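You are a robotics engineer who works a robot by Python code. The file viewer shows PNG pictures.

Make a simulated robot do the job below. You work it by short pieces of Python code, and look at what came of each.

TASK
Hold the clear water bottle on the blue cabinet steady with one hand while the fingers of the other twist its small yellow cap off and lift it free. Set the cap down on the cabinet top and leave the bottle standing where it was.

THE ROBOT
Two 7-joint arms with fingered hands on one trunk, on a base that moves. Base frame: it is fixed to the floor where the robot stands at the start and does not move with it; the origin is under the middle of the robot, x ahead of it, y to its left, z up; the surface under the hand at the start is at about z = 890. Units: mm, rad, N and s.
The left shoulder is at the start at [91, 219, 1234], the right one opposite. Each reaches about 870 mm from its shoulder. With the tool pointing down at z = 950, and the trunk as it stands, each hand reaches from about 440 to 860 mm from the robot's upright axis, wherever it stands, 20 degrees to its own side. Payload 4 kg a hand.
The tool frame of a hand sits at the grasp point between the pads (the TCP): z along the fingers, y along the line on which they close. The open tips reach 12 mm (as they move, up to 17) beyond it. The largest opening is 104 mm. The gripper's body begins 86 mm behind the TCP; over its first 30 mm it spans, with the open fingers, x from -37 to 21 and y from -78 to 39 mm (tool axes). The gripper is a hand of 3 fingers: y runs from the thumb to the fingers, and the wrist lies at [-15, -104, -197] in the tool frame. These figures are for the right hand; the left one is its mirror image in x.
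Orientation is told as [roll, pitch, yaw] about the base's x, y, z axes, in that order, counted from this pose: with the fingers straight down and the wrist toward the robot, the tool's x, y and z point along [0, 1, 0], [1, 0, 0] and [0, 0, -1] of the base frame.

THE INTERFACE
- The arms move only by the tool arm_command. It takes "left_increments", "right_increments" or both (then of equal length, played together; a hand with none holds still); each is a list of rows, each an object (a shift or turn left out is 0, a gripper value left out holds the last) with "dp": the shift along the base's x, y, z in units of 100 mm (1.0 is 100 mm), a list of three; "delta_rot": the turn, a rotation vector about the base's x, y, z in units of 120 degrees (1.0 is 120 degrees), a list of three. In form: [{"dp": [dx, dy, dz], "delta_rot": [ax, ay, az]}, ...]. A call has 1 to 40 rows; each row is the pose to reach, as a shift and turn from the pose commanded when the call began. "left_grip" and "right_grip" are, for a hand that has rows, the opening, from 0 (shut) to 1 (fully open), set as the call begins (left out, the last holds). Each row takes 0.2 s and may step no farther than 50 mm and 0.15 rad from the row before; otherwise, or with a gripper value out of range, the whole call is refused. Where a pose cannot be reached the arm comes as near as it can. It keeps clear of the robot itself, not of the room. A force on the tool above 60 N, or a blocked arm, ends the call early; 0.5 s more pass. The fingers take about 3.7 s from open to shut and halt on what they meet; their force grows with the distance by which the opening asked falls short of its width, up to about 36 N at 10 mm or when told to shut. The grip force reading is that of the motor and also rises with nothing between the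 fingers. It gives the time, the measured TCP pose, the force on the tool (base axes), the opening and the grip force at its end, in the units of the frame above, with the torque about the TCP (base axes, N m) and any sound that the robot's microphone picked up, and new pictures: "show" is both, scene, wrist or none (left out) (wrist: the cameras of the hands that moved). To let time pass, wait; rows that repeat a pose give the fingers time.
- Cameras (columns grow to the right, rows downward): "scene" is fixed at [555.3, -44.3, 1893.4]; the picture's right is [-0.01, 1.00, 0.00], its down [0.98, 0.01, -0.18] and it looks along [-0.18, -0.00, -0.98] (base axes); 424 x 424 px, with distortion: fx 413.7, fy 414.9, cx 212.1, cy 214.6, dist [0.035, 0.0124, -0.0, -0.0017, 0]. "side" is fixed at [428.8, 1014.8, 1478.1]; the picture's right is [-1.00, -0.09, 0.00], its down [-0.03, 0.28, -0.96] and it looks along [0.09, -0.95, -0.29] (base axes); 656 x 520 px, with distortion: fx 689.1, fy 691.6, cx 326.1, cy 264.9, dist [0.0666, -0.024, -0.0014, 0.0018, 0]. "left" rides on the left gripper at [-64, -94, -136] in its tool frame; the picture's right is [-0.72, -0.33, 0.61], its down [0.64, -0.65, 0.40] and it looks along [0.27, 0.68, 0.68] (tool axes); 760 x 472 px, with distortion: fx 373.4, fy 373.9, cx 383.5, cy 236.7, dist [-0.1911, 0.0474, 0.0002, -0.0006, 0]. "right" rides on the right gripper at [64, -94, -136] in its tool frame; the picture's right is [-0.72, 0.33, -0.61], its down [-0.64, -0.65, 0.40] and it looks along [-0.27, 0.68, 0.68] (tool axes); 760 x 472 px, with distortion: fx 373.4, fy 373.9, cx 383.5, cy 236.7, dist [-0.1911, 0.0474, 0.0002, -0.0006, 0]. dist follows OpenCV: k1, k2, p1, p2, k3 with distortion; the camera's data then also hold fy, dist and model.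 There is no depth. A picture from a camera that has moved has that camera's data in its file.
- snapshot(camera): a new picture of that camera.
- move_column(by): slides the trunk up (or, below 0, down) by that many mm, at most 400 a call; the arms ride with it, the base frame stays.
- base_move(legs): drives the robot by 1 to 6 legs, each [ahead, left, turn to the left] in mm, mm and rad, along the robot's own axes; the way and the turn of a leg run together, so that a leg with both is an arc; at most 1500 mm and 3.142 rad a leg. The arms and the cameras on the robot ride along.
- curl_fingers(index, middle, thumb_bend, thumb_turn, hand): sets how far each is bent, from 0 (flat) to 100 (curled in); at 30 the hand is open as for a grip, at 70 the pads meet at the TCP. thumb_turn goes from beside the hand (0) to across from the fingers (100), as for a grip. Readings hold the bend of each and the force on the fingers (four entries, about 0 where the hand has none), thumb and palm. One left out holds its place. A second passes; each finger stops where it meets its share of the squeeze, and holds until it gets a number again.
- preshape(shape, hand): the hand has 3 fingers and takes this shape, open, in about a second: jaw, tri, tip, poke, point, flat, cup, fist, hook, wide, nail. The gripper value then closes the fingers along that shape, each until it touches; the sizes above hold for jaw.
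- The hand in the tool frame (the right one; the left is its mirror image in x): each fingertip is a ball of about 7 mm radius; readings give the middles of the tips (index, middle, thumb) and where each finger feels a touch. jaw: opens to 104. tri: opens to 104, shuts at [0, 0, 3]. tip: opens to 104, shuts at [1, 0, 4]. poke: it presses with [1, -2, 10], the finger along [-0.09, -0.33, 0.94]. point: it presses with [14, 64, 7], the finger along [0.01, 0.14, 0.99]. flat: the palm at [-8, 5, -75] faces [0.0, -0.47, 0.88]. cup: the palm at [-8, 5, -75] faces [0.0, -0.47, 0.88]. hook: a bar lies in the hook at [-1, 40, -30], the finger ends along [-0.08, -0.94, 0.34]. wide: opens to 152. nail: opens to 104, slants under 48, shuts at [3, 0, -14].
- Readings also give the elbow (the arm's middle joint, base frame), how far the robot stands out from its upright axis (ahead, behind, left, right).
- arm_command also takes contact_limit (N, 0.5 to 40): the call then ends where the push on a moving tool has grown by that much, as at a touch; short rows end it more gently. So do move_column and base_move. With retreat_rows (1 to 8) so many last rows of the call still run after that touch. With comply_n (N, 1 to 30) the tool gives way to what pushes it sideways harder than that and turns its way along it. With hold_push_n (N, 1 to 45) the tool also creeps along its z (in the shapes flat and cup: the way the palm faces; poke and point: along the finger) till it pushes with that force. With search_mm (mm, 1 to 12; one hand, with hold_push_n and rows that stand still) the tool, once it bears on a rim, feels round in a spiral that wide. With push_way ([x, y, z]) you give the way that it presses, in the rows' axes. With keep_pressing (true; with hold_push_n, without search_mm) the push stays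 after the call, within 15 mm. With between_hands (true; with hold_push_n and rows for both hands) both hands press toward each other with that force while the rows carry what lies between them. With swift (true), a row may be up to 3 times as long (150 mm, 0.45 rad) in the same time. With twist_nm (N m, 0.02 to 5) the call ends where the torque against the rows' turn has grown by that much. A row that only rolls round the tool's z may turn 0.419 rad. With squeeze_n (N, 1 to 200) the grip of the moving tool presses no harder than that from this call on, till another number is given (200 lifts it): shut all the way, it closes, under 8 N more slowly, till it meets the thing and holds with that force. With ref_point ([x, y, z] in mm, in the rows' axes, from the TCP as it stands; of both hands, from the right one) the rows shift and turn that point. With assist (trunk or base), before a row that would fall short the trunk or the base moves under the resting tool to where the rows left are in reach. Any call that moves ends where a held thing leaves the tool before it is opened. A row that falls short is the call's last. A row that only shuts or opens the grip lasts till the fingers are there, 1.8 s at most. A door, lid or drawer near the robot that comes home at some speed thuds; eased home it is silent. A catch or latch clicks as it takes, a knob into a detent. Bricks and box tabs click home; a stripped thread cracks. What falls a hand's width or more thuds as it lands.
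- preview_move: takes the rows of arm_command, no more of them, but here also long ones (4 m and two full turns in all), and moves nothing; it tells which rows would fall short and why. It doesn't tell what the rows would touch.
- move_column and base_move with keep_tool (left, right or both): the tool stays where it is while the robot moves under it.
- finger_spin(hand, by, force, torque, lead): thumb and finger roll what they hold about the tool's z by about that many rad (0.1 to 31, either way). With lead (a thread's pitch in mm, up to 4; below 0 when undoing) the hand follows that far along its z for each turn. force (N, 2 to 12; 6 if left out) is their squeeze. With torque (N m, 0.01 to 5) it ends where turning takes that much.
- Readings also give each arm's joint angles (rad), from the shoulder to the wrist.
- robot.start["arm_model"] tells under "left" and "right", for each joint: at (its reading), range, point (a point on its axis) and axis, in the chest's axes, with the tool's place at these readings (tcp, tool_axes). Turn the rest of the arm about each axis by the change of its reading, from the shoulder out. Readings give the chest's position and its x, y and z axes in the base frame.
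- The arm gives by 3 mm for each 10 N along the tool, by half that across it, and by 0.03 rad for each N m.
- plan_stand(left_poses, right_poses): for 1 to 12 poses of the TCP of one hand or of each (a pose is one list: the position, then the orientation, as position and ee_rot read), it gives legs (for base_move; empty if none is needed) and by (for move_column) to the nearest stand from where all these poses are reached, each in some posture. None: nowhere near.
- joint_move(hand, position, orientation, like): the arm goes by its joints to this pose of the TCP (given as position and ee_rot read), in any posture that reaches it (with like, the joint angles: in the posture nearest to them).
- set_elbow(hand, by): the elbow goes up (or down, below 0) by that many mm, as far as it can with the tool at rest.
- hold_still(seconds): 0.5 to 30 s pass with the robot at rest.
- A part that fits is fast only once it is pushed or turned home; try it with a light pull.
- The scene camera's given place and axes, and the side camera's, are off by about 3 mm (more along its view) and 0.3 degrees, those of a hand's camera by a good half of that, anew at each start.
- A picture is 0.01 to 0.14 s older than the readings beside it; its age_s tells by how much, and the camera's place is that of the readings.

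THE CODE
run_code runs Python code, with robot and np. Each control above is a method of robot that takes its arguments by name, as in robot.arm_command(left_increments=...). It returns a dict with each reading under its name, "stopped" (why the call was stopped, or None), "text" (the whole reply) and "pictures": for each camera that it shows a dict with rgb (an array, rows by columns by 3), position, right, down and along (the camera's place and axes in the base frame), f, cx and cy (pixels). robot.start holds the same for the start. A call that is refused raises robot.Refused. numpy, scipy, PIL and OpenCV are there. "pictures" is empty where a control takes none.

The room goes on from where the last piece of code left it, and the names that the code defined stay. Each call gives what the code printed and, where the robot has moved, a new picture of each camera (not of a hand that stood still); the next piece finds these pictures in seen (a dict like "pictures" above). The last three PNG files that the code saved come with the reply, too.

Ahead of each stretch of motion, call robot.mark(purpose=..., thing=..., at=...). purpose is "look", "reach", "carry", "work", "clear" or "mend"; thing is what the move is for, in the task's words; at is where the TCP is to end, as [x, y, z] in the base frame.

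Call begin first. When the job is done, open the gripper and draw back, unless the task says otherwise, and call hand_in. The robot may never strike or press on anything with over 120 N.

Request:
begin()

```text
The code runs in /workdir/runs/start0.
t: 0.0
left_position: [542.0, 181.8, 1292.1]
left_ee_rot: [-0.001, 0.002, -0.001]
left_ft_force: [-0.3, -0.3, 0.0]
left_moment: [0.0, -0.03, 0.0]
left_width: 103.6
left_finger_force: 0.1
left_shape: jaw
left_bend: [30.0, 30.0, 30.0, 97.0]
left_finger forces: [0.0, 0.0, 0.1, 0.0, 0.0, 0.1]
left_fingertips: [[-6.6, 57.9, 2.9], [11.3, 58.5, 3.7], [-0.3, -59.0, 2.4]]
left_joint angles: [1.473, 1.124, -0.602, 1.864, 1.346, -1.854, 0.949]
left_elbow: [319.9, 431.6, 1299.0]
right_position: [493.9, -270.2, 1310.1]
right_ee_rot: [0.0, 0.001, -0.002]
right_ft_force: [0.0, 0.5, -0.3]
right_moment: [-0.02, -0.03, 0.01]
right_width: 103.6
right_finger_force: 0.1
right_shape: jaw
right_bend: [30.0, 30.0, 30.0, 97.0]
right_finger forces: [0.0, 0.0, 0.0, 0.0, 0.0, 0.0]
right_fingertips: [[5.8, 57.9, 2.6], [-11.1, 59.2, 3.4], [0.0, -59.4, 1.8]]
right_joint angles: [1.307, 1.363, -0.377, 1.939, -1.648, 1.866, -2.323]
right_elbow: [257.0, -486.9, 1293.9]
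trunk travel left (down, up): [-631.0, 309.0]
robot x, y, heading: [-3.3, 0.5, -0.0]
stands out: [618.0, 305.0, 510.0, 565.0]
chest position: [2.7, -0.6, 1216.0]
chest axes: [[1.0, 0.0, -0.0025], [0.0, 1.0, 0.0004], [0.0025, -0.0004, 1.0]]
at 0 s; pictures: scene, right, left, side
```

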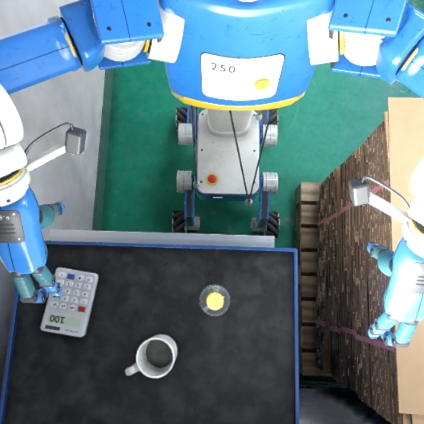

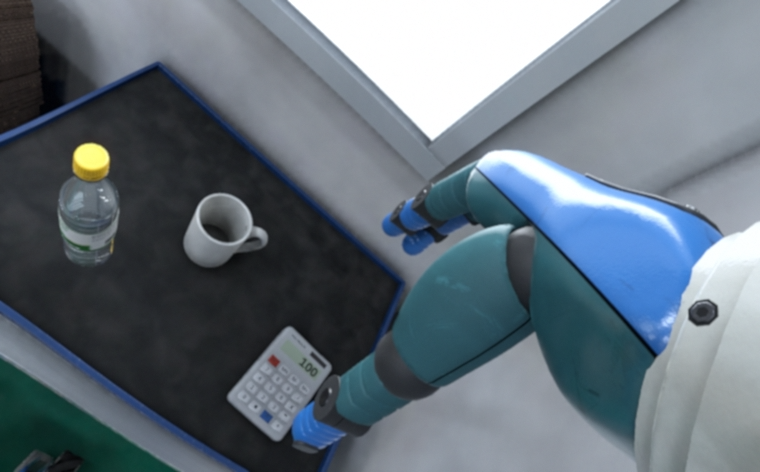

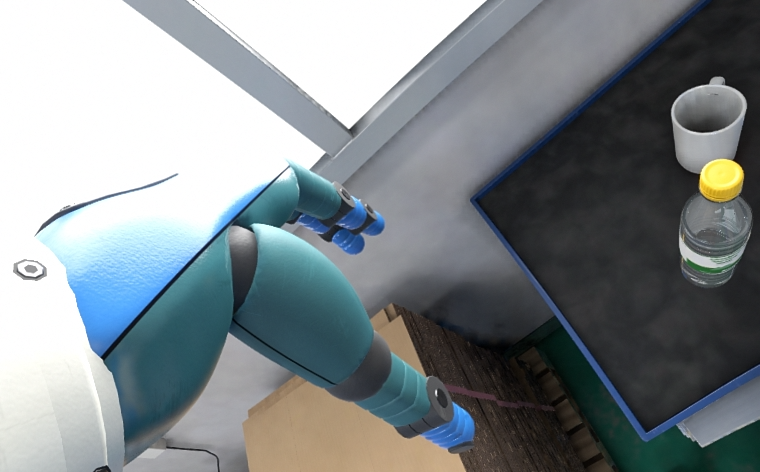

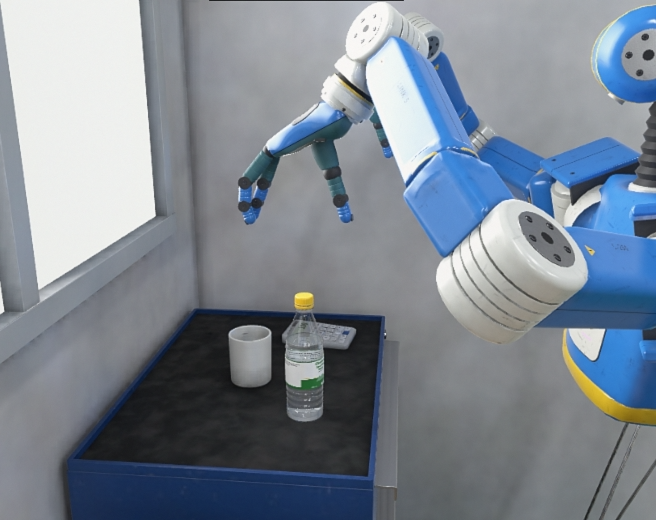

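```python
import cv2, json
from PIL import Image
S=robot.start
print(S.keys())
for k,p in S['pictures'].items():
    print(k,{a:(b if a!='rgb' else b.shape) for a,b in p.items()})
print(json.dumps(S['arm_model'],default=lambda o:np.array(o).tolist()))
def crop(p,box,name,s=6):
    im=Image.fromarray(np.array(p['rgb']).astype(np.uint8)).crop(box)
    im=im.resize((im.width*s,im.height*s),Image.BICUBIC); im.save(name)
P=S['pictures']
crop(P['side'],(260,280,350,430),'a.png',6)
crop(P['left'],(660,145,760,300),'b.png',6)
crop(P['right'],(40,130,140,280),'c.png',6)
```

```text
dict_keys(['stopped', 'text', 't', 'left_position', 'left_ee_rot', 'left_ft_force', 'left_moment', 'left_width', 'left_finger_force', 'left_shape', 'left_bend', 'left_finger forces', 'left_fingertips', 'left_joint angles', 'left_elbow', 'right_position', 'right_ee_rot', 'right_ft_force', 'right_moment', 'right_width', 'right_finger_force', 'right_shape', 'right_bend', 'right_finger forces', 'right_fingertips', 'right_joint angles', 'right_elbow', 'trunk travel left (down, up)', 'robot x, y, heading', 'stands out', 'chest position', 'chest axes', 'pictures', 'arm_model'])
scene {'position': array([ 555.3,  -44.3, 1893.4]), 'right': array([-0.0134,  0.9999,  0.    ]), 'down': array([ 0.9829,  0.0132, -0.1836]), 'along': array([-0.1836, -0.0025, -0.983 ]), 'f': 413.7, 'cx': 212.1, 'cy': 214.6, 'fy': 414.9, 'dist': array([ 0.035 ,  0.0124, -0.    , -0.0017,  0.    ]), 'model': 'radial', 'age_s': 0.111, 'rgb': (424, 424, 3)}
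right {'position': array([ 401.9, -205.4, 1447. ]), 'right': array([ 0.3277, -0.7189,  0.6131]), 'down': array([-0.6528, -0.6414, -0.4031]), 'along': array([ 0.683 , -0.2681, -0.6795]), 'f': 373.4, 'cx': 383.5, 'cy': 236.7, 'fy': 373.9, 'dist': array([-0.1911,  0.0474,  0.0002, -0.0006,  0.    ]), 'model': 'radial', 'age_s': 0.04, 'rgb': (472, 760, 3)}
left {'position': array([ 446.9,  119. , 1428.7]), 'right': array([-0.3268, -0.7191, -0.6133]), 'down': array([-0.6525,  0.6411, -0.404 ]), 'along': array([ 0.6836,  0.2681, -0.6788]), 'f': 373.4, 'cx': 383.5, 'cy': 236.7, 'fy': 373.9, 'dist': array([-0.1911,  0.0474,  0.0002, -0.0006,  0.    ]), 'model': 'radial', 'age_s': 0.044, 'rgb': (472, 760, 3)}
side {'position': array([ 428.8, 1014.8, 1478.1]), 'right': array([-0.9958, -0.0919,  0.    ]), 'down': array([-0.0263,  0.2848, -0.9582]), 'along': array([ 0.0881, -0.9542, -0.286 ]), 'f': 689.1, 'cx': 326.1, 'cy': 264.9, 'fy': 691.6, 'dist': array([ 0.0666, -0.024 , -0.0014,  0.0018,  0.    ]), 'model': 'radial', 'age_s': 0.128, 'rgb': (520, 656, 3)}
{"left": {"at": [1.47323, 1.12329, -0.60266, 1.86384, 1.34617, -1.85371, 0.94998], "range": [[-1.15192, 2.96706], [-0.40143, 2.56563], [-2.56563, 2.56563], [0.03491, 2.51327], [-2.86234, 2.86234], [-2.00713, 2.00713], [-3.00197, 3.00197]], "point": [[67.0, 155.5, 1.0], [87.5, 219.9, 18.8], [152.4, 289.1, 33.7], [318.7, 432.5, 87.4], [370.6, 368.0, 154.7], [430.7, 198.1, 276.7], [463.9, 198.1, 232.9]], "axis": [[0.0007, -0.9555, -0.2952], [0.095, -0.2938, 0.9512], [-0.6762, -0.7202, -0.1549], [0.5481, -0.3513, -0.7591], [-0.2759, 0.7808, -0.5606], [-0.6477, -0.582, -0.4918], [-0.6049, 0.0003, 0.7963]], "slides": [false, false, false, false, false, false, false], "tcp": [535.9, 182.9, 79.9], "tool_axes": [[-0.0001, 1.0, -0.0005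], [1.0, 0.0001, 0.0039], [0.0039, -0.0005, -1.0]]}, "right": {"at": [1.30795, 1.36293, -0.37751, 1.93958, -1.64759, 1.86611, -2.32303], "range": [[-1.15192, 2.96706], [-0.40143, 2.56563], [-2.56563, 2.56563], [0.03491, 2.51327], [-2.86234, 2.86234], [-2.00713, 2.00713], [-3.00197, 3.00197]], "point": [[67.0, -154.5, 1.1], [86.9, -220.0, 15.8], [132.0, -303.7, 29.1], [253.6, -486.7, 82.1], [308.0, -435.1, 158.0], [382.9, -283.0, 294.4], [416.2, -283.1, 250.6]], "axis": [[-0.0007, -0.9552, 0.2959], [-0.2575, -0.2857, -0.9231], [0.4693, -0.872, 0.139], [-0.6902, -0.2641, 0.6737], [0.3445, 0.6988, 0.6269], [-0.5815, 0.6831, -0.4419], [0.6048, -0.0003, -0.7963]], "slides": [false, false, false, false, false, false, false], "tcp": [488.1, -268.0, 97.6], "tool_axes": [[0.0, 1.0, -0.0004], [1.0, 0.0, 0.0038], [0.0038, -0.0004, -1.0]]}}
at 0 s; pictures: a.png, b.png, c.png
```

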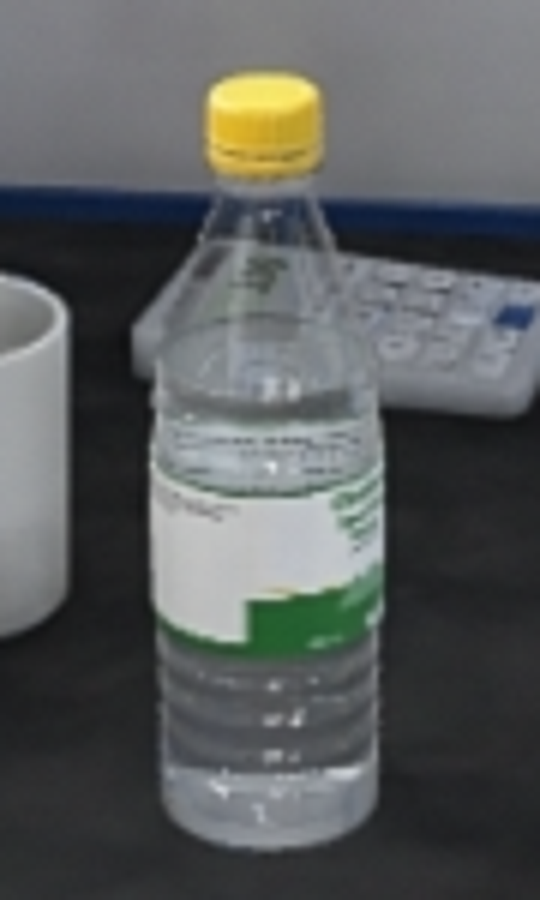

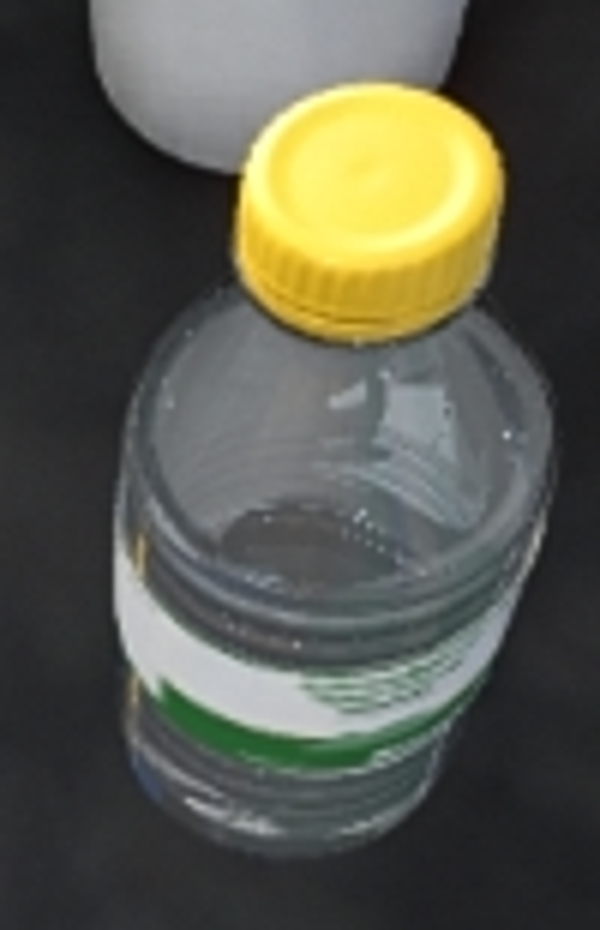

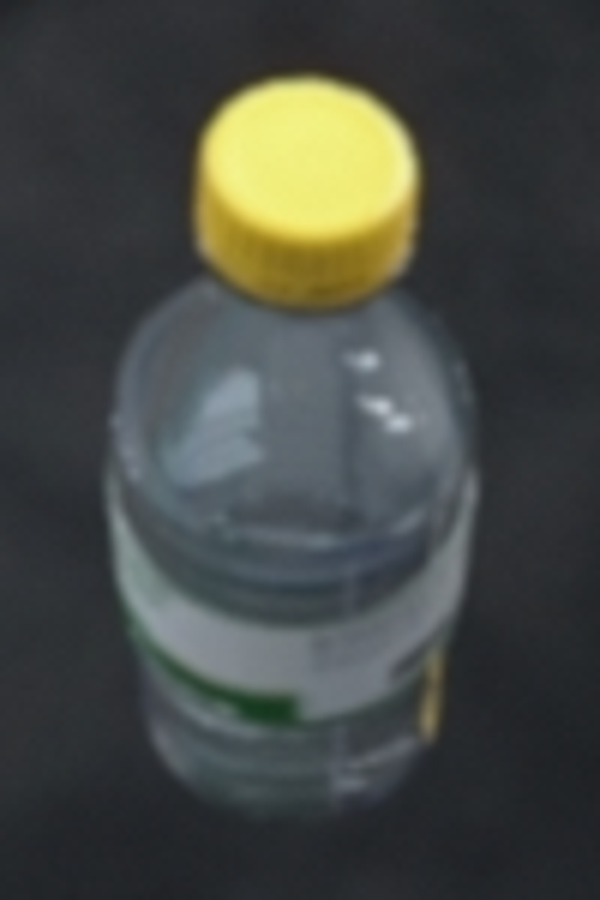

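```python
from scipy.spatial.transform import Rotation as Rot
from scipy.optimize import least_squares
def Kmat(p): return np.array([[p['f'],0,p['cx']],[0,p['fy'],p['cy']],[0,0,1.]])
def Rc(p): return np.array([p['right'],p['down'],p['along']])
def ray(p,uv):
    n=cv2.undistortPointsIter(np.array([[uv]],float),Kmat(p),np.array(p['dist'],float),None,None,(3,100,1e-9))[0,0]
    d=Rc(p).T@np.array([n[0],n[1],1]); return np.array(p['position'],float),d/np.linalg.norm(d)
def proj(p,X):
    X=np.atleast_2d(np.array(X,float)); c=(X-p['position'])@Rc(p).T
    return cv2.projectPoints(c,np.zeros(3),np.zeros(3),Kmat(p),np.array(p['dist'],float))[0][:,0]
def tri(obs):
    A=np.zeros((3,3));b=np.zeros(3);rs=[ray(p,uv) for p,uv in obs]
    for o,d in rs:
        M=np.eye(3)-np.outer(d,d);A+=M;b+=M@o
    X=np.linalg.solve(A,b)
    return X,[round(float(np.linalg.norm(np.cross(X-o,d))),1) for o,d in rs]
def onz(p,uv,z):
    o,d=ray(p,uv); return o+d*(z-o[2])/d[2]
def ymask(p,uv,r=45):
    im=np.array(p['rgb']).astype(float)
    y=(im[...,0]+im[...,1])/2-im[...,2]
    m=(y>55)&(im[...,0]>110)&(im[...,0]>im[...,1]*0.9)
    n,l,st,ce=cv2.connectedComponentsWithStats(m.astype(np.uint8))
    i=min([j for j in range(1,n) if st[j,4]>40],key=lambda j:np.linalg.norm(ce[j]-uv))
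    return l==i,st[i],ce[i]
g={'scene':(215,301),'side':(304,300),'left':(722,180),'right':(91,161)}
obs=[]
for k in g:
    m,st,ce=ymask(P[k],g[k]); print(k,st,ce); obs.append((P[k],ce))
X,e=tri(obs);print(X,e)
print(tri(obs[2:]),tri(obs[:2]))
for k in g:
    m,st,ce=ymask(P[k],g[k]); print(k, st[2]*((X-P[k]['position'])@P[k]['along'])/P[k]['f'])
print('corner far-left',tri([(P['side'],(69,460)),(P['left'],(472,200)),(P['right'],(159,63))]))
print('corner near-left',tri([(P['side'],(373,477)),(P['left'],(645,440)),(P['scene'],(298,249))]))
print('corner far-right',tri([(P['side'],(195,309)),(P['right'],(404,283))]))
print('mug rim',tri([(P['side'],(250,332)),(P['left'],(709,108)),(P['right'],(224,218)),(P['scene'],(155,358))]))
for uv in [(305,421),(305,389),(305,362),(305,342),(285,370),(324,370)]:
    o,d=ray(P['side'],uv); t=(X[1]-o[1])/d[1]; t2=(X[1]+31-o[1])/d[1]; print(uv,o+t*d,o+t2*d)
Image.fromarray(P['scene']['rgb']).resize((1272,1272),Image.BICUBIC).save('a.png')
Image.fromarray(P['side']['rgb']).resize((1312,1040),Image.BICUBIC).save('b.png')
```

```text
scene [206 292  18  18 240] [214.37083333 300.20833333]
side [294 292  20  18 302] [303.4602649  300.39072848]
left [ 699  159   45   43 1553] [720.91178364 179.81455248]
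right [  73  143   37   37 1117] [ 90.43240824 161.2694718 ]
[ 566.12367673  -42.61864902 1099.0661072 ] [4.7, 2.5, 2.5, 1.5]
(array([ 565.34633751,  -44.03923675, 1098.85188158]), [1.4, 1.4]) (array([ 566.67932979,  -40.20872051, 1100.45505636]), [3.3, 3.3])
scene 33.88711179967436
side 32.78162194625439
left 31.565901022921437
right 30.216749687286327
corner far-left (array([896.98160521, 138.92037145, 901.11870527]), [0.7, 1.3, 1.3])
corner near-left (array([446.00214884, 154.15639239, 908.40178642]), [4.5, 5.0, 7.5])
corner far-right (array([ 886.02173466, -508.11667543,  903.02205754]), [0.4, 0.4])
mug rim (array([ 683.08376674, -164.07867821,  990.3116832 ]), [2.8, 4.6, 0.5, 7.7])
(305, 421) [563.09201637 -42.61864902 880.08938   ] [559.15502083 -11.61864902 897.62106363]
(305, 389) [562.55826551 -42.61864902 940.5344591 ] [558.63691777 -11.61864902 956.29409392]
(305, 362) [562.1183688  -42.61864902 990.31069255] [ 558.20991736  -11.61864902 1004.61105367]
(305, 342) [ 561.79851151  -42.61864902 1026.46627144] [ 557.89943723  -11.61864902 1039.70667117]
(285, 370) [596.35701849 -42.61864902 974.20805236] [591.44480366 -11.61864902 988.98048936]
(324, 370) [530.02736776 -42.61864902 977.08387435] [527.05971781 -11.61864902 991.77200181]
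at 0 s; pictures: a.png, b.png
```

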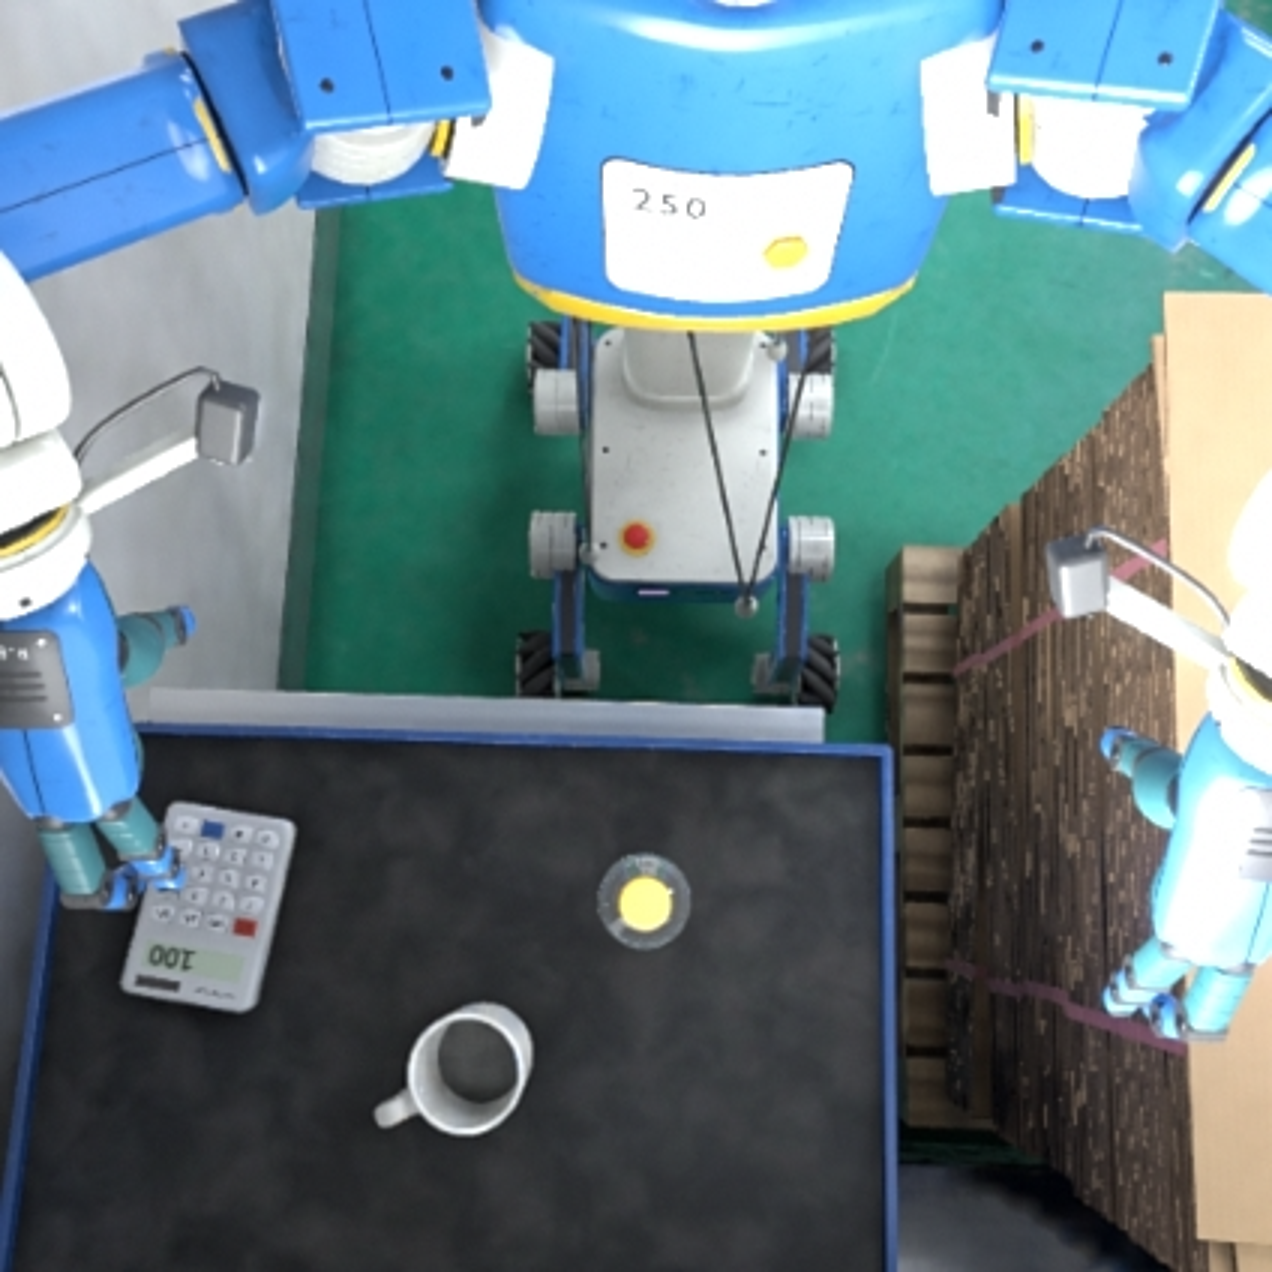

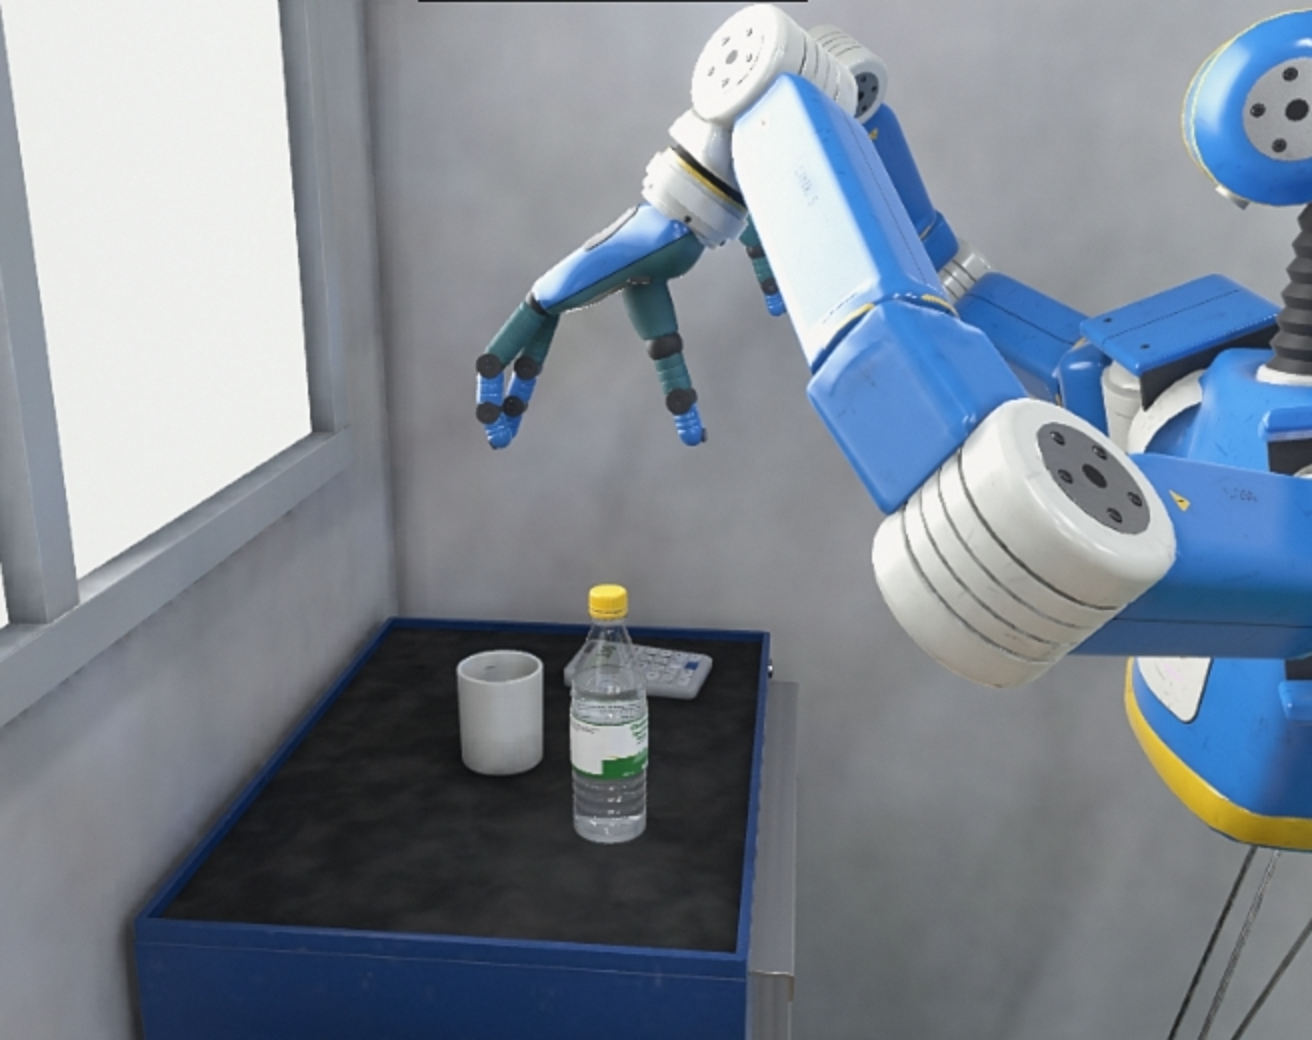

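```python
np.set_printoptions(precision=2,suppress=True,linewidth=160)
print('stack far corner',tri([(P['scene'],(398.5,413)),(P['left'],(402,316))]))
for uv in [(93,225),(104,75),(102,228),(113,70)]: print('wall',onz(P['scene'],uv,0),onz(P['scene'],uv,90))
print('calc',[onz(P['scene'],uv,905) for uv in [(57,267),(99,273),(84,337),(40,331)]])
# cylinder fit by support functions
def silhouette(p,uv,s=6):
    m,st,ce=ymask(p,uv)
    x0,y0=max(st[0]-8,0),max(st[1]-8,0);x1,y1=st[0]+st[2]+8,st[1]+st[3]+8
    im=np.array(p['rgb']).astype(np.float32)[y0:y1,x0:x1]
    y=(im[...,0]+im[...,1])/2-im[...,2]
    th=np.median(y[m[y0:y1,x0:x1]])*0.47
    Y=cv2.resize(y,None,fx=s,fy=s,interpolation=cv2.INTER_CUBIC)
    n,l,st2,_=cv2.connectedComponentsWithStats((Y>th).astype(np.uint8)); i=1+np.argmax(st2[1:,4])
    v,u=np.nonzero(l==i); return np.c_[(u+.5)/s-.5+x0,(v+.5)/s-.5+y0]
ang=np.linspace(0,2*np.pi,72,endpoint=False);D=np.c_[np.cos(ang),np.sin(ang)]
def cyl(x,y,zt,r,h,c=1.2):
    return np.vstack([np.c_[x+rr*D[:,0],y+rr*D[:,1],np.full(72,zz)] for rr,zz in [(r-c,zt),(r,zt-c),(r,zt-h)]])
def fitcap(views):
    sil=[(p,(silhouette(p,uv)@D.T).max(0),sg) for p,uv,sg in views]
    def f(v):
        out=[]
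        for i,(p,s,sg) in enumerate(sil):
            off=v[5+2*i:7+2*i]
            out+=list((((proj(p,cyl(*v[:5]))+off)@D.T).max(0)-s)/1.0)
            dist=np.linalg.norm(v[:3]-p['position'])
            sig=np.hypot(3*sg/dist,np.radians(.3)*sg)*p['f']
            out+=list(off/sig)
        return np.array(out)
    r=least_squares(f,[566,-43,1108,15,18]+[0,0]*len(sil)); return r.x,np.sqrt(np.mean(r.fun**2))
views0=[(P['scene'],g['scene'],1),(P['side'],g['side'],1),(P['left'],g['left'],.55),(P['right'],g['right'],.55)]
print(fitcap(views0)); print(fitcap(views0[2:]))
R0=np.array([[0,1,0],[1,0,0],[0,0,-1.]]).T
def R_of(e): return Rot.from_euler('xyz',e).as_matrix()@R0
def e_of(R): return Rot.from_matrix(R@R0.T).as_euler('xyz')
def Rside(a,pitch=0):
    a=np.radians(a);t=np.radians(pitch)
    z=np.array([np.cos(a)*np.cos(t),np.sin(a)*np.cos(t),-np.sin(t)]);y=np.array([-np.sin(a),np.cos(a),0]);return np.c_[np.cross(y,z),y,z]
def rows_from(p0,Ra,poses):
    return [{'dp':list(map(float,(np.array(p)-p0)/100)),'delta_rot':list(map(float,Rot.from_matrix(R@Ra.T).as_rotvec()/np.radians(120)))} for p,R in poses]
def slerp(Ra,Rb,s): return Rot.from_rotvec(Rot.from_matrix(Rb@Ra.T).as_rotvec()*s).as_matrix()@Ra
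pL=np.array(S['left_position']);RL=R_of(S['left_ee_rot']);pR=np.array(S['right_position']);RR=R_of(S['right_ee_rot'])
for a in (-50,-65,-80):
    Rg=Rside(a);G=np.array([566,-43,990.]);pre=G-90*Rg[:,2]
    poses=[(pL+(pre-pL)*s,slerp(RL,Rg,s)) for s in np.linspace(0,1,15)[1:]]+[(pre+(G-pre)*s,Rg) for s in (.33,.66,1)]
    r=robot.preview_move(left_increments=rows_from(pL,RL,poses)); print(a,e_of(Rg),r['text'])
print(r.keys())
```

```text
stack far corner (array([816.44, 380.61, 871.81]), [2.9, 2.9])
wall [ 257.71 -597.91    0.  ] [ 271.86 -571.59   90.  ]
wall [-489.03 -590.59    0.  ] [-439.39 -564.62   90.  ]
wall [ 271.14 -555.79    0.  ] [ 284.65 -531.47   90.  ]
wall [-516.47 -547.86    0.  ] [-465.52 -523.93   90.  ]
calc [array([ 500.93, -410.63,  905.  ]), array([ 513.95, -311.48,  905.  ]), array([ 658.5 , -335.62,  905.  ]), array([ 645.85, -436.19,  905.  ])]
(array([ 567.46,  -44.17, 1104.91,   15.93,   17.45,    2.41,    1.55,    2.16,   -1.79,    2.5 ,    0.96,   -0.22,   -1.49]), np.float64(0.40888193274656875))
(array([ 565.65,  -44.16, 1107.73,   15.62,   17.59,    0.46,    1.47,    1.19,   -0.91]), np.float64(0.3617435648522408))
-50 [-1.57  0.    0.7 ] every row is in reach
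left fingertips at the last pose, as now bent (base frame): [[611.0, -7.0, 997.0], [613.0, -7.0, 980.0], [521.0, -82.0, 991.0]]
-65 [-1.57  0.    0.44] every row is in reach
left fingertips at the last pose, as now bent (base frame): [[619.0, -20.0, 997.0], [620.0, -21.0, 980.0], [512.0, -69.0, 991.0]]
-80 [-1.57  0.    0.17] every row is in reach
left fingertips at the last pose, as now bent (base frame): [[623.0, -35.0, 997.0], [624.0, -36.0, 980.0], [507.0, -55.0, 991.0]]
dict_keys(['stopped', 'text', 'every row is in reach', 'left fingertips at the last pose, as now bent (base frame)', 'pictures'])
at 0 s; pictures: scene, side
```

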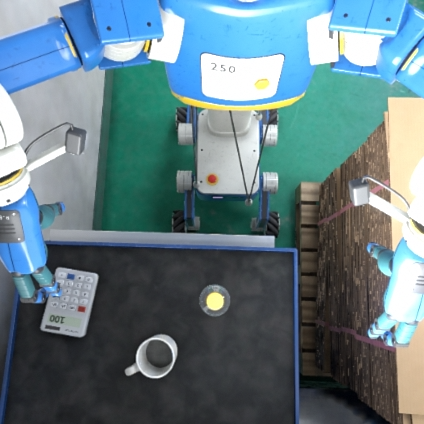

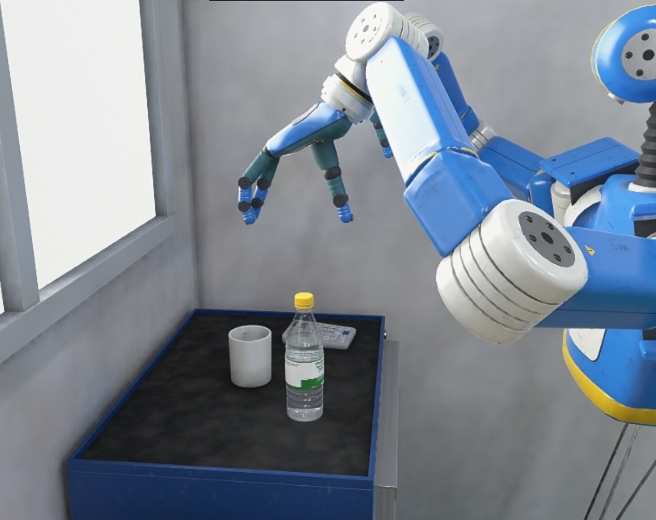

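```python
B=np.array([566.,-44.])
def sm(s): s=np.clip(s,0,1); return s*s*(3-2*s)
def bez(pts,s):
    pts=[np.array(p,float) for p in pts]
    while len(pts)>1: pts=[a+(b-a)*s for a,b in zip(pts,pts[1:])]
    return pts[0]
def steps(p0,Ra,poses):
    q=[(p0,Ra)]+poses
    return max(np.linalg.norm(b[0]-a[0]) for a,b in zip(q,q[1:])),max(Rot.from_matrix(b[1]@a[1].T).magnitude() for a,b in zip(q,q[1:]))
RgL=Rside(-78,12);GL=np.array([B[0],B[1],985.])
ctrl=[pL,pL+[0,0,-130],GL-190*RgL[:,2],GL]
N=24
posesL=[(bez(ctrl,sm(i/N)),slerp(RL,RgL,sm(i/18))) for i in range(1,N+1)]
print(steps(pL,RL,posesL))
tips=np.array(S['left_fingertips'])
for p,R in posesL:
    T=p+tips@R.T
    print(p,'tipdist',np.linalg.norm(T[:,:2]-B,axis=1),'wrist',p+R@[15,-104,-197])
rowsL=rows_from(pL,RL,posesL)
print(robot.preview_move(left_increments=rowsL)['text'])
posesR=[(pR+(np.array([566,-44,1150.])-pR)*s,RR) for s in np.linspace(0,1,9)[1:]]+[(np.array([566,-44,1100.]),RR),(np.array([548,-155,1130.]),RR),(np.array([548,-155,1000.]),RR),(np.array([548,-155,905.]),RR)]
print(robot.preview_move(right_increments=rows_from(pR,RR,posesR))['text'])
```

```text
(np.float64(24.51915403373273), 0.11404393491196442)
[ 542.    181.8  1290.12] tipdist [221.8  239.58 240.23] wrist [ 438.13  199.31 1486.99]
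[ 541.98  181.75 1284.42] tipdist [221.92 239.65 239.85] wrist [ 437.31  205.54 1480.19]
[ 541.92  181.55 1275.31] tipdist [222.02 239.62 239.15] wrist [ 435.93  215.09 1468.93]
[ 541.79  181.04 1263.13] tipdist [221.95 239.3  237.99] wrist [ 433.99  227.14 1453.14]
[ 541.54  180.01 1248.23] tipdist [221.51 238.46 236.22] wrist [ 431.48  240.75 1432.75]
[ 541.19  178.22 1231.01] tipdist [220.47 236.83 233.63] wrist [ 428.42  254.86 1407.81]
[ 540.73  175.4  1211.88] tipdist [218.58 234.12 230.01] wrist [ 424.91  268.38 1378.59]
[ 540.23  171.29 1191.3 ] tipdist [215.56 230.05 225.14] wrist [ 421.09  280.18 1345.56]
[ 539.75  165.61 1169.77] tipdist [211.12 224.36 218.81] wrist [ 417.14  289.26 1309.5 ]
[ 539.4   158.13 1147.8 ] tipdist [205.   216.82 210.83] wrist [ 413.29  294.76 1271.4 ]
[ 539.28  148.65 1125.91] tipdist [196.98 207.27 201.07] wrist [ 409.78  296.07 1232.44]
[ 539.51  137.07 1104.61] tipdist [186.92 195.65 189.46] wrist [ 406.85  292.89 1193.9 ]
[ 540.19  123.37 1084.37] tipdist [174.8  182.   176.05] wrist [ 404.71  285.26 1157.08]
[ 541.4   107.65 1065.59] tipdist [160.72 166.51 161.  ] wrist [ 403.51  273.53 1123.2 ]
[ 543.17   90.15 1048.61] tipdist [144.96 149.55 144.63] wrist [ 403.35  258.35 1093.38]
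[ 545.51   71.24 1033.66] tipdist [128.03 131.66 127.48] wrist [ 404.26  240.6  1068.53]
[ 548.33   51.46 1020.88] tipdist [110.65 113.64 110.27] wrist [ 406.2   221.27 1049.4 ]
[ 551.53   31.48 1010.3 ] tipdist [93.85 96.52 94.03] wrist [ 409.09  201.39 1036.58]
[ 554.92   12.08 1001.84] tipdist [79.07 81.5  79.89] wrist [ 412.48  182.   1028.12]
[558.26  -5.83 995.35] tipdist [67.83 69.89 69.08] wrist [ 415.82  164.08 1021.64]
[561.31 -21.32 990.63] tipdist [61.04 62.58 62.42] wrist [ 418.87  148.59 1016.91]
[563.78 -33.43 987.44] tipdist [58.3  59.3  59.57] wrist [ 421.34  136.48 1013.73]
[565.42 -41.25 985.61] tipdist [57.92 58.52 59.  ] wrist [ 422.98  128.66 1011.89]
[566. -44. 985.] tipdist [58.05 58.51 59.05] wrist [ 423.56  125.91 1011.29]
every row is in reach
left fingertips at the last pose, as now bent (base frame): [[623.0, -35.0, 991.0], [623.0, -33.0, 974.0], [508.0, -58.0, 986.0]]
every row is in reach
right fingertips at the last pose, as now bent (base frame): [[605.0, -147.0, 903.0], [606.0, -164.0, 902.0], [488.0, -153.0, 904.0]]
at 0 s; pictures: scene, side
```

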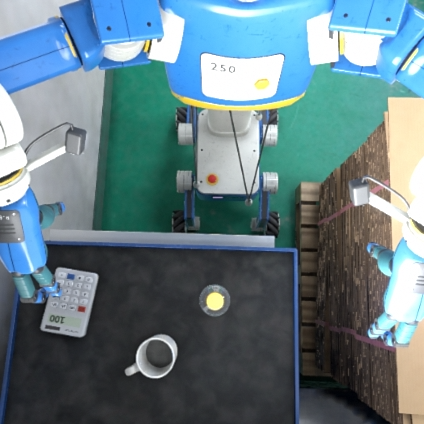

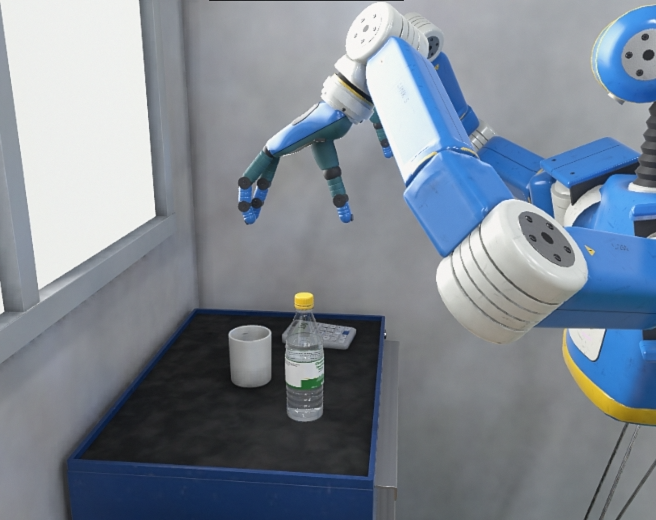

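```python
robot.mark(purpose="reach",thing="clear water bottle",at=[float(v) for v in GL])
r=robot.arm_command(left_increments=rowsL,left_grip=1.0)
print(r['text'])
```

```text
t: 5.2
left_position: [551.7, 39.5, 1012.5]
left_ee_rot: [-1.349, -0.003, 0.212]
left_ft_force: [-1.1, -0.2, -0.2]
left_moment: [-0.02, 0.0, 0.01]
left_width: 103.6
left_finger_force: 0.0
left_shape: jaw
left_bend: [30.0, 30.0, 30.0, 97.0]
left_finger forces: [0.0, 0.0, 0.0, 0.0, 0.0, 0.0]
left_fingertips: [[-6.6, 57.9, 2.9], [11.3, 58.5, 3.7], [-0.3, -59.0, 2.4]]
left_joint angles: [0.23, 0.698, -0.487, 2.091, 0.567, -0.463, 1.62]
left_elbow: [170.9, 415.2, 974.6]
right_position: [494.8, -267.2, 1309.7]
right_ee_rot: [0.0, 0.001, -0.002]
right_ft_force: [0.6, -0.4, 0.1]
right_moment: [-0.01, 0.03, 0.01]
right_width: 103.6
right_finger_force: 0.0
right_shape: jaw
right_bend: [30.0, 30.0, 30.0, 97.0]
right_finger forces: [0.0, 0.1, 0.0, 0.1, 0.0, 0.1]
right_fingertips: [[5.8, 57.9, 2.6], [-11.1, 59.2, 3.4], [0.0, -59.4, 1.8]]
right_joint angles: [1.316, 1.36, -0.38, 1.93, -1.648, 1.871, -2.327]
right_elbow: [257.9, -485.9, 1295.0]
left joints allow a turn about the tool's z of: [6.283, -2.269]
the left forearm leant on something, up to 56 N
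trunk travel left (down, up): [-629.0, 311.0]
robot x, y, heading: [-3.2, 0.7, -0.0]
stands out: [622.0, 305.0, 494.0, 563.0]
chest position: [3.4, 0.6, 1212.7]
chest axes: [[1.0, 0.0, -0.0021], [0.0, 1.0, -0.0003], [0.0021, 0.0003, 1.0]]
stops so far: 1
stopped in row 20 (left hand): the arm was blocked (forearm on something outside); the commanded pose is now the measured one
at 5 s; pictures: scene, left, side
```

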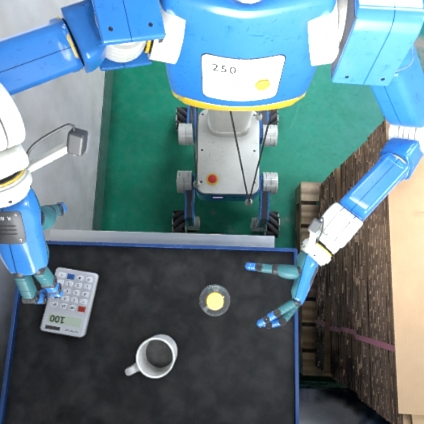

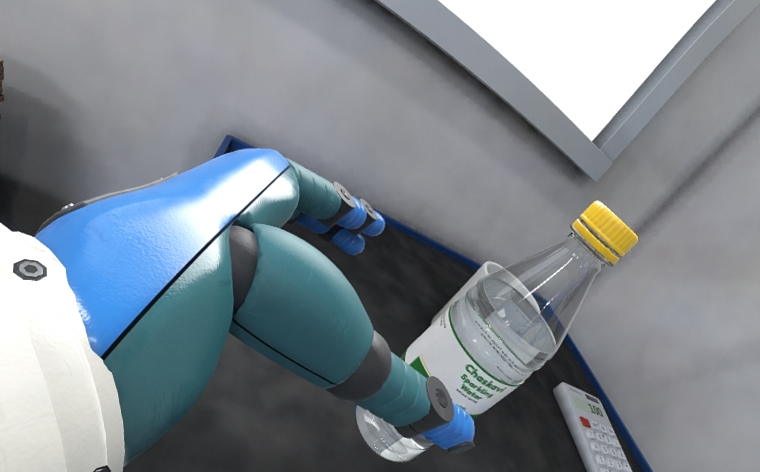

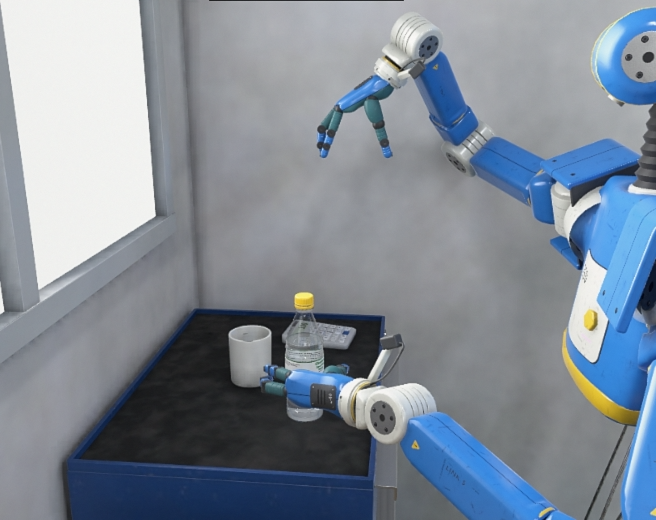

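```python
PL1=seen['left'];PS1=seen['scene']
robot.mark(purpose="mend",thing="left elbow clear of the cardboard stack",at=r['left_position'])
r=robot.set_elbow(hand='left',by=130)
print(r['text'])
```

```text
t: 6.9
left_position: [549.3, 40.1, 1010.4]
left_ee_rot: [-1.351, -0.004, 0.215]
left_ft_force: [-0.5, 0.1, -1.2]
left_moment: [-0.04, -0.01, -0.01]
left_width: 103.6
left_finger_force: 0.0
left_shape: jaw
left_bend: [30.0, 30.0, 30.0, 97.0]
left_finger forces: [0.1, 0.0, 0.0, 0.0, 0.0, 0.0]
left_fingertips: [[-6.6, 57.9, 2.9], [11.3, 58.5, 3.7], [-0.3, -59.0, 2.4]]
left_joint angles: [0.648, 1.091, -1.056, 2.11, -0.407, -0.408, 2.981]
left_elbow: [241.1, 479.8, 1098.6]
right_position: [493.6, -268.5, 1311.0]
right_ee_rot: [0.0, 0.001, -0.002]
right_ft_force: [-0.6, 0.7, 0.5]
right_moment: [0.0, 0.0, -0.01]
right_width: 103.6
right_finger_force: 0.0
right_shape: jaw
right_bend: [30.0, 30.0, 30.0, 97.0]
right_finger forces: [0.0, 0.0, 0.0, 0.1, 0.0, 0.0]
right_fingertips: [[5.8, 57.9, 2.6], [-11.1, 59.2, 3.4], [0.0, -59.4, 1.8]]
right_joint angles: [1.318, 1.36, -0.38, 1.932, -1.648, 1.871, -2.327]
right_elbow: [259.7, -487.4, 1297.0]
trunk travel left (down, up): [-629.0, 311.0]
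robot x, y, heading: [-3.3, 0.5, -0.0]
stands out: [622.0, 305.0, 546.0, 564.0]
chest position: [3.4, 0.1, 1213.3]
chest axes: [[1.0, 0.0001, -0.0024], [-0.0001, 1.0, 0.0004], [0.0024, -0.0004, 1.0]]
stops so far: 1
at 7 s; pictures: scene, side
```

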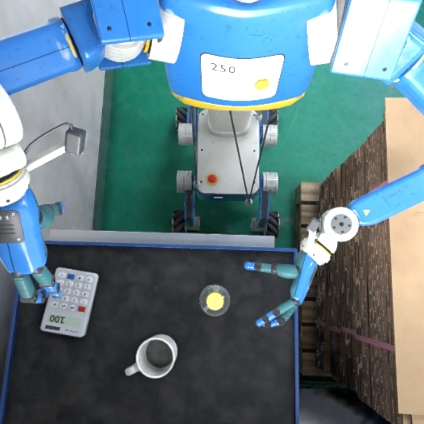

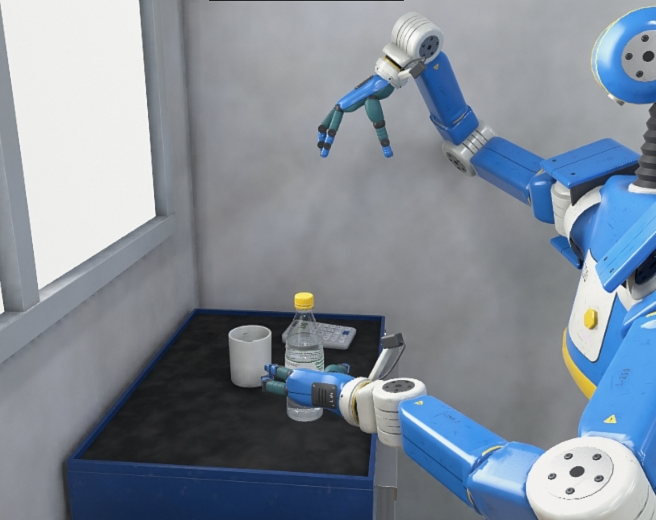

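```python
sn=robot.snapshot(camera='left');PL2=sn['pictures']['left']
m,st,ce=ymask(PL2,(604,232));print(st,ce)
views1=views0+[(PL2,ce,.55)]
fit,e=fitcap(views1);print(fit,e)
crop(PL2,(545,185,655,285),'a.png',8)
AM=S['arm_model']
def fk(h,q,rd):
    m=AM[h];Rm=np.eye(3);t=np.zeros(3);pts=[]
    for i in range(7):
        a=np.array(m['axis'][i]);p=np.array(m['point'][i]);pts.append(Rm@p+t)
        Ri=Rot.from_rotvec(a/np.linalg.norm(a)*(q[i]-m['at'][i])).as_matrix()
        t=t+Rm@(p-Ri@p);Rm=Rm@Ri
    C=np.array(rd['chest axes']).T;c=np.array(rd['chest position'])
    return c+C@(Rm@m['tcp']+t),C@Rm@np.array(m['tool_axes']).T,c+np.array(pts)@C.T
q=np.array(r['left_joint angles']);print(fk('left',q,r))
def ik(h,p,R,ez,q0,rd):
    def f(q):
        a,b,c=fk(h,q,rd);return np.r_[a-p,300*Rot.from_matrix(b@R.T).as_rotvec(),.3*(c[3,2]-ez)]
    s=least_squares(f,q0);return s.x,fk(h,s.x,rd)[2][3]
GL=np.array([566,-44,992.])
for ez in (1120,1090,1060,1030,1000,970,950):
    print(ez,*ik('left',GL,RgL,ez,q,r))
d=np.abs(seen['scene']['rgb'].astype(int)-P['scene']['rgb'].astype(int)).astype(np.uint8)
Image.fromarray(np.hstack([P['scene']['rgb'][:,280:],seen['scene']['rgb'][:,280:],d[:,280:]])).resize((144*3*3,424*3)).save('b.png')
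```

```text
[ 579  200   58   54 1499] [608.19 225.68]
[ 570.81  -48.63 1106.65   16.26   13.12    4.82   -0.27    3.86    1.43    1.52    8.87   -6.51   -0.47    2.17   -1.22] 0.8239719425914076
(array([ 549.08,   40.25, 1013.72]), array([[-0.04,  0.98,  0.21],
       [ 0.22,  0.21, -0.95],
       [-0.98,  0.01, -0.22]]), array([[  70.39,  155.61, 1214.2 ],
       [  82.81,  224.27, 1218.19],
       [ 123.55,  305.44, 1186.99],
       [ 241.65,  478.95, 1103.04],
       [ 309.34,  401.85, 1073.76],
       [ 405.05,  209.09, 1041.42],
       [ 446.59,  174.36, 1032.02]]))
1120 [ 0.98  0.89 -1.42  1.97 -0.56 -0.62  3.27] [ 324.25  414.42 1120.  ]
1090 [ 0.85  0.86 -1.27  1.96 -0.48 -0.56  3.09] [ 306.74  416.91 1090.  ]
1060 [ 0.73  0.82 -1.13  1.96 -0.38 -0.51  2.88] [ 288.11  414.72 1060.  ]
1030 [ 0.62  0.76 -0.99  1.96 -0.23 -0.47  2.63] [ 268.22  407.43 1030.  ]
1000 [ 0.51  0.68 -0.86  1.95 -0.06 -0.45  2.34] [ 246.8   394.18 1000.  ]
970 [ 0.41  0.58 -0.73  1.95  0.14 -0.46  2.01] [223.34 373.2  970.  ]
950 [ 0.34  0.49 -0.63  1.94  0.28 -0.48  1.78] [206.03 353.09 950.  ]
at 7 s; pictures: a.png, b.png
```

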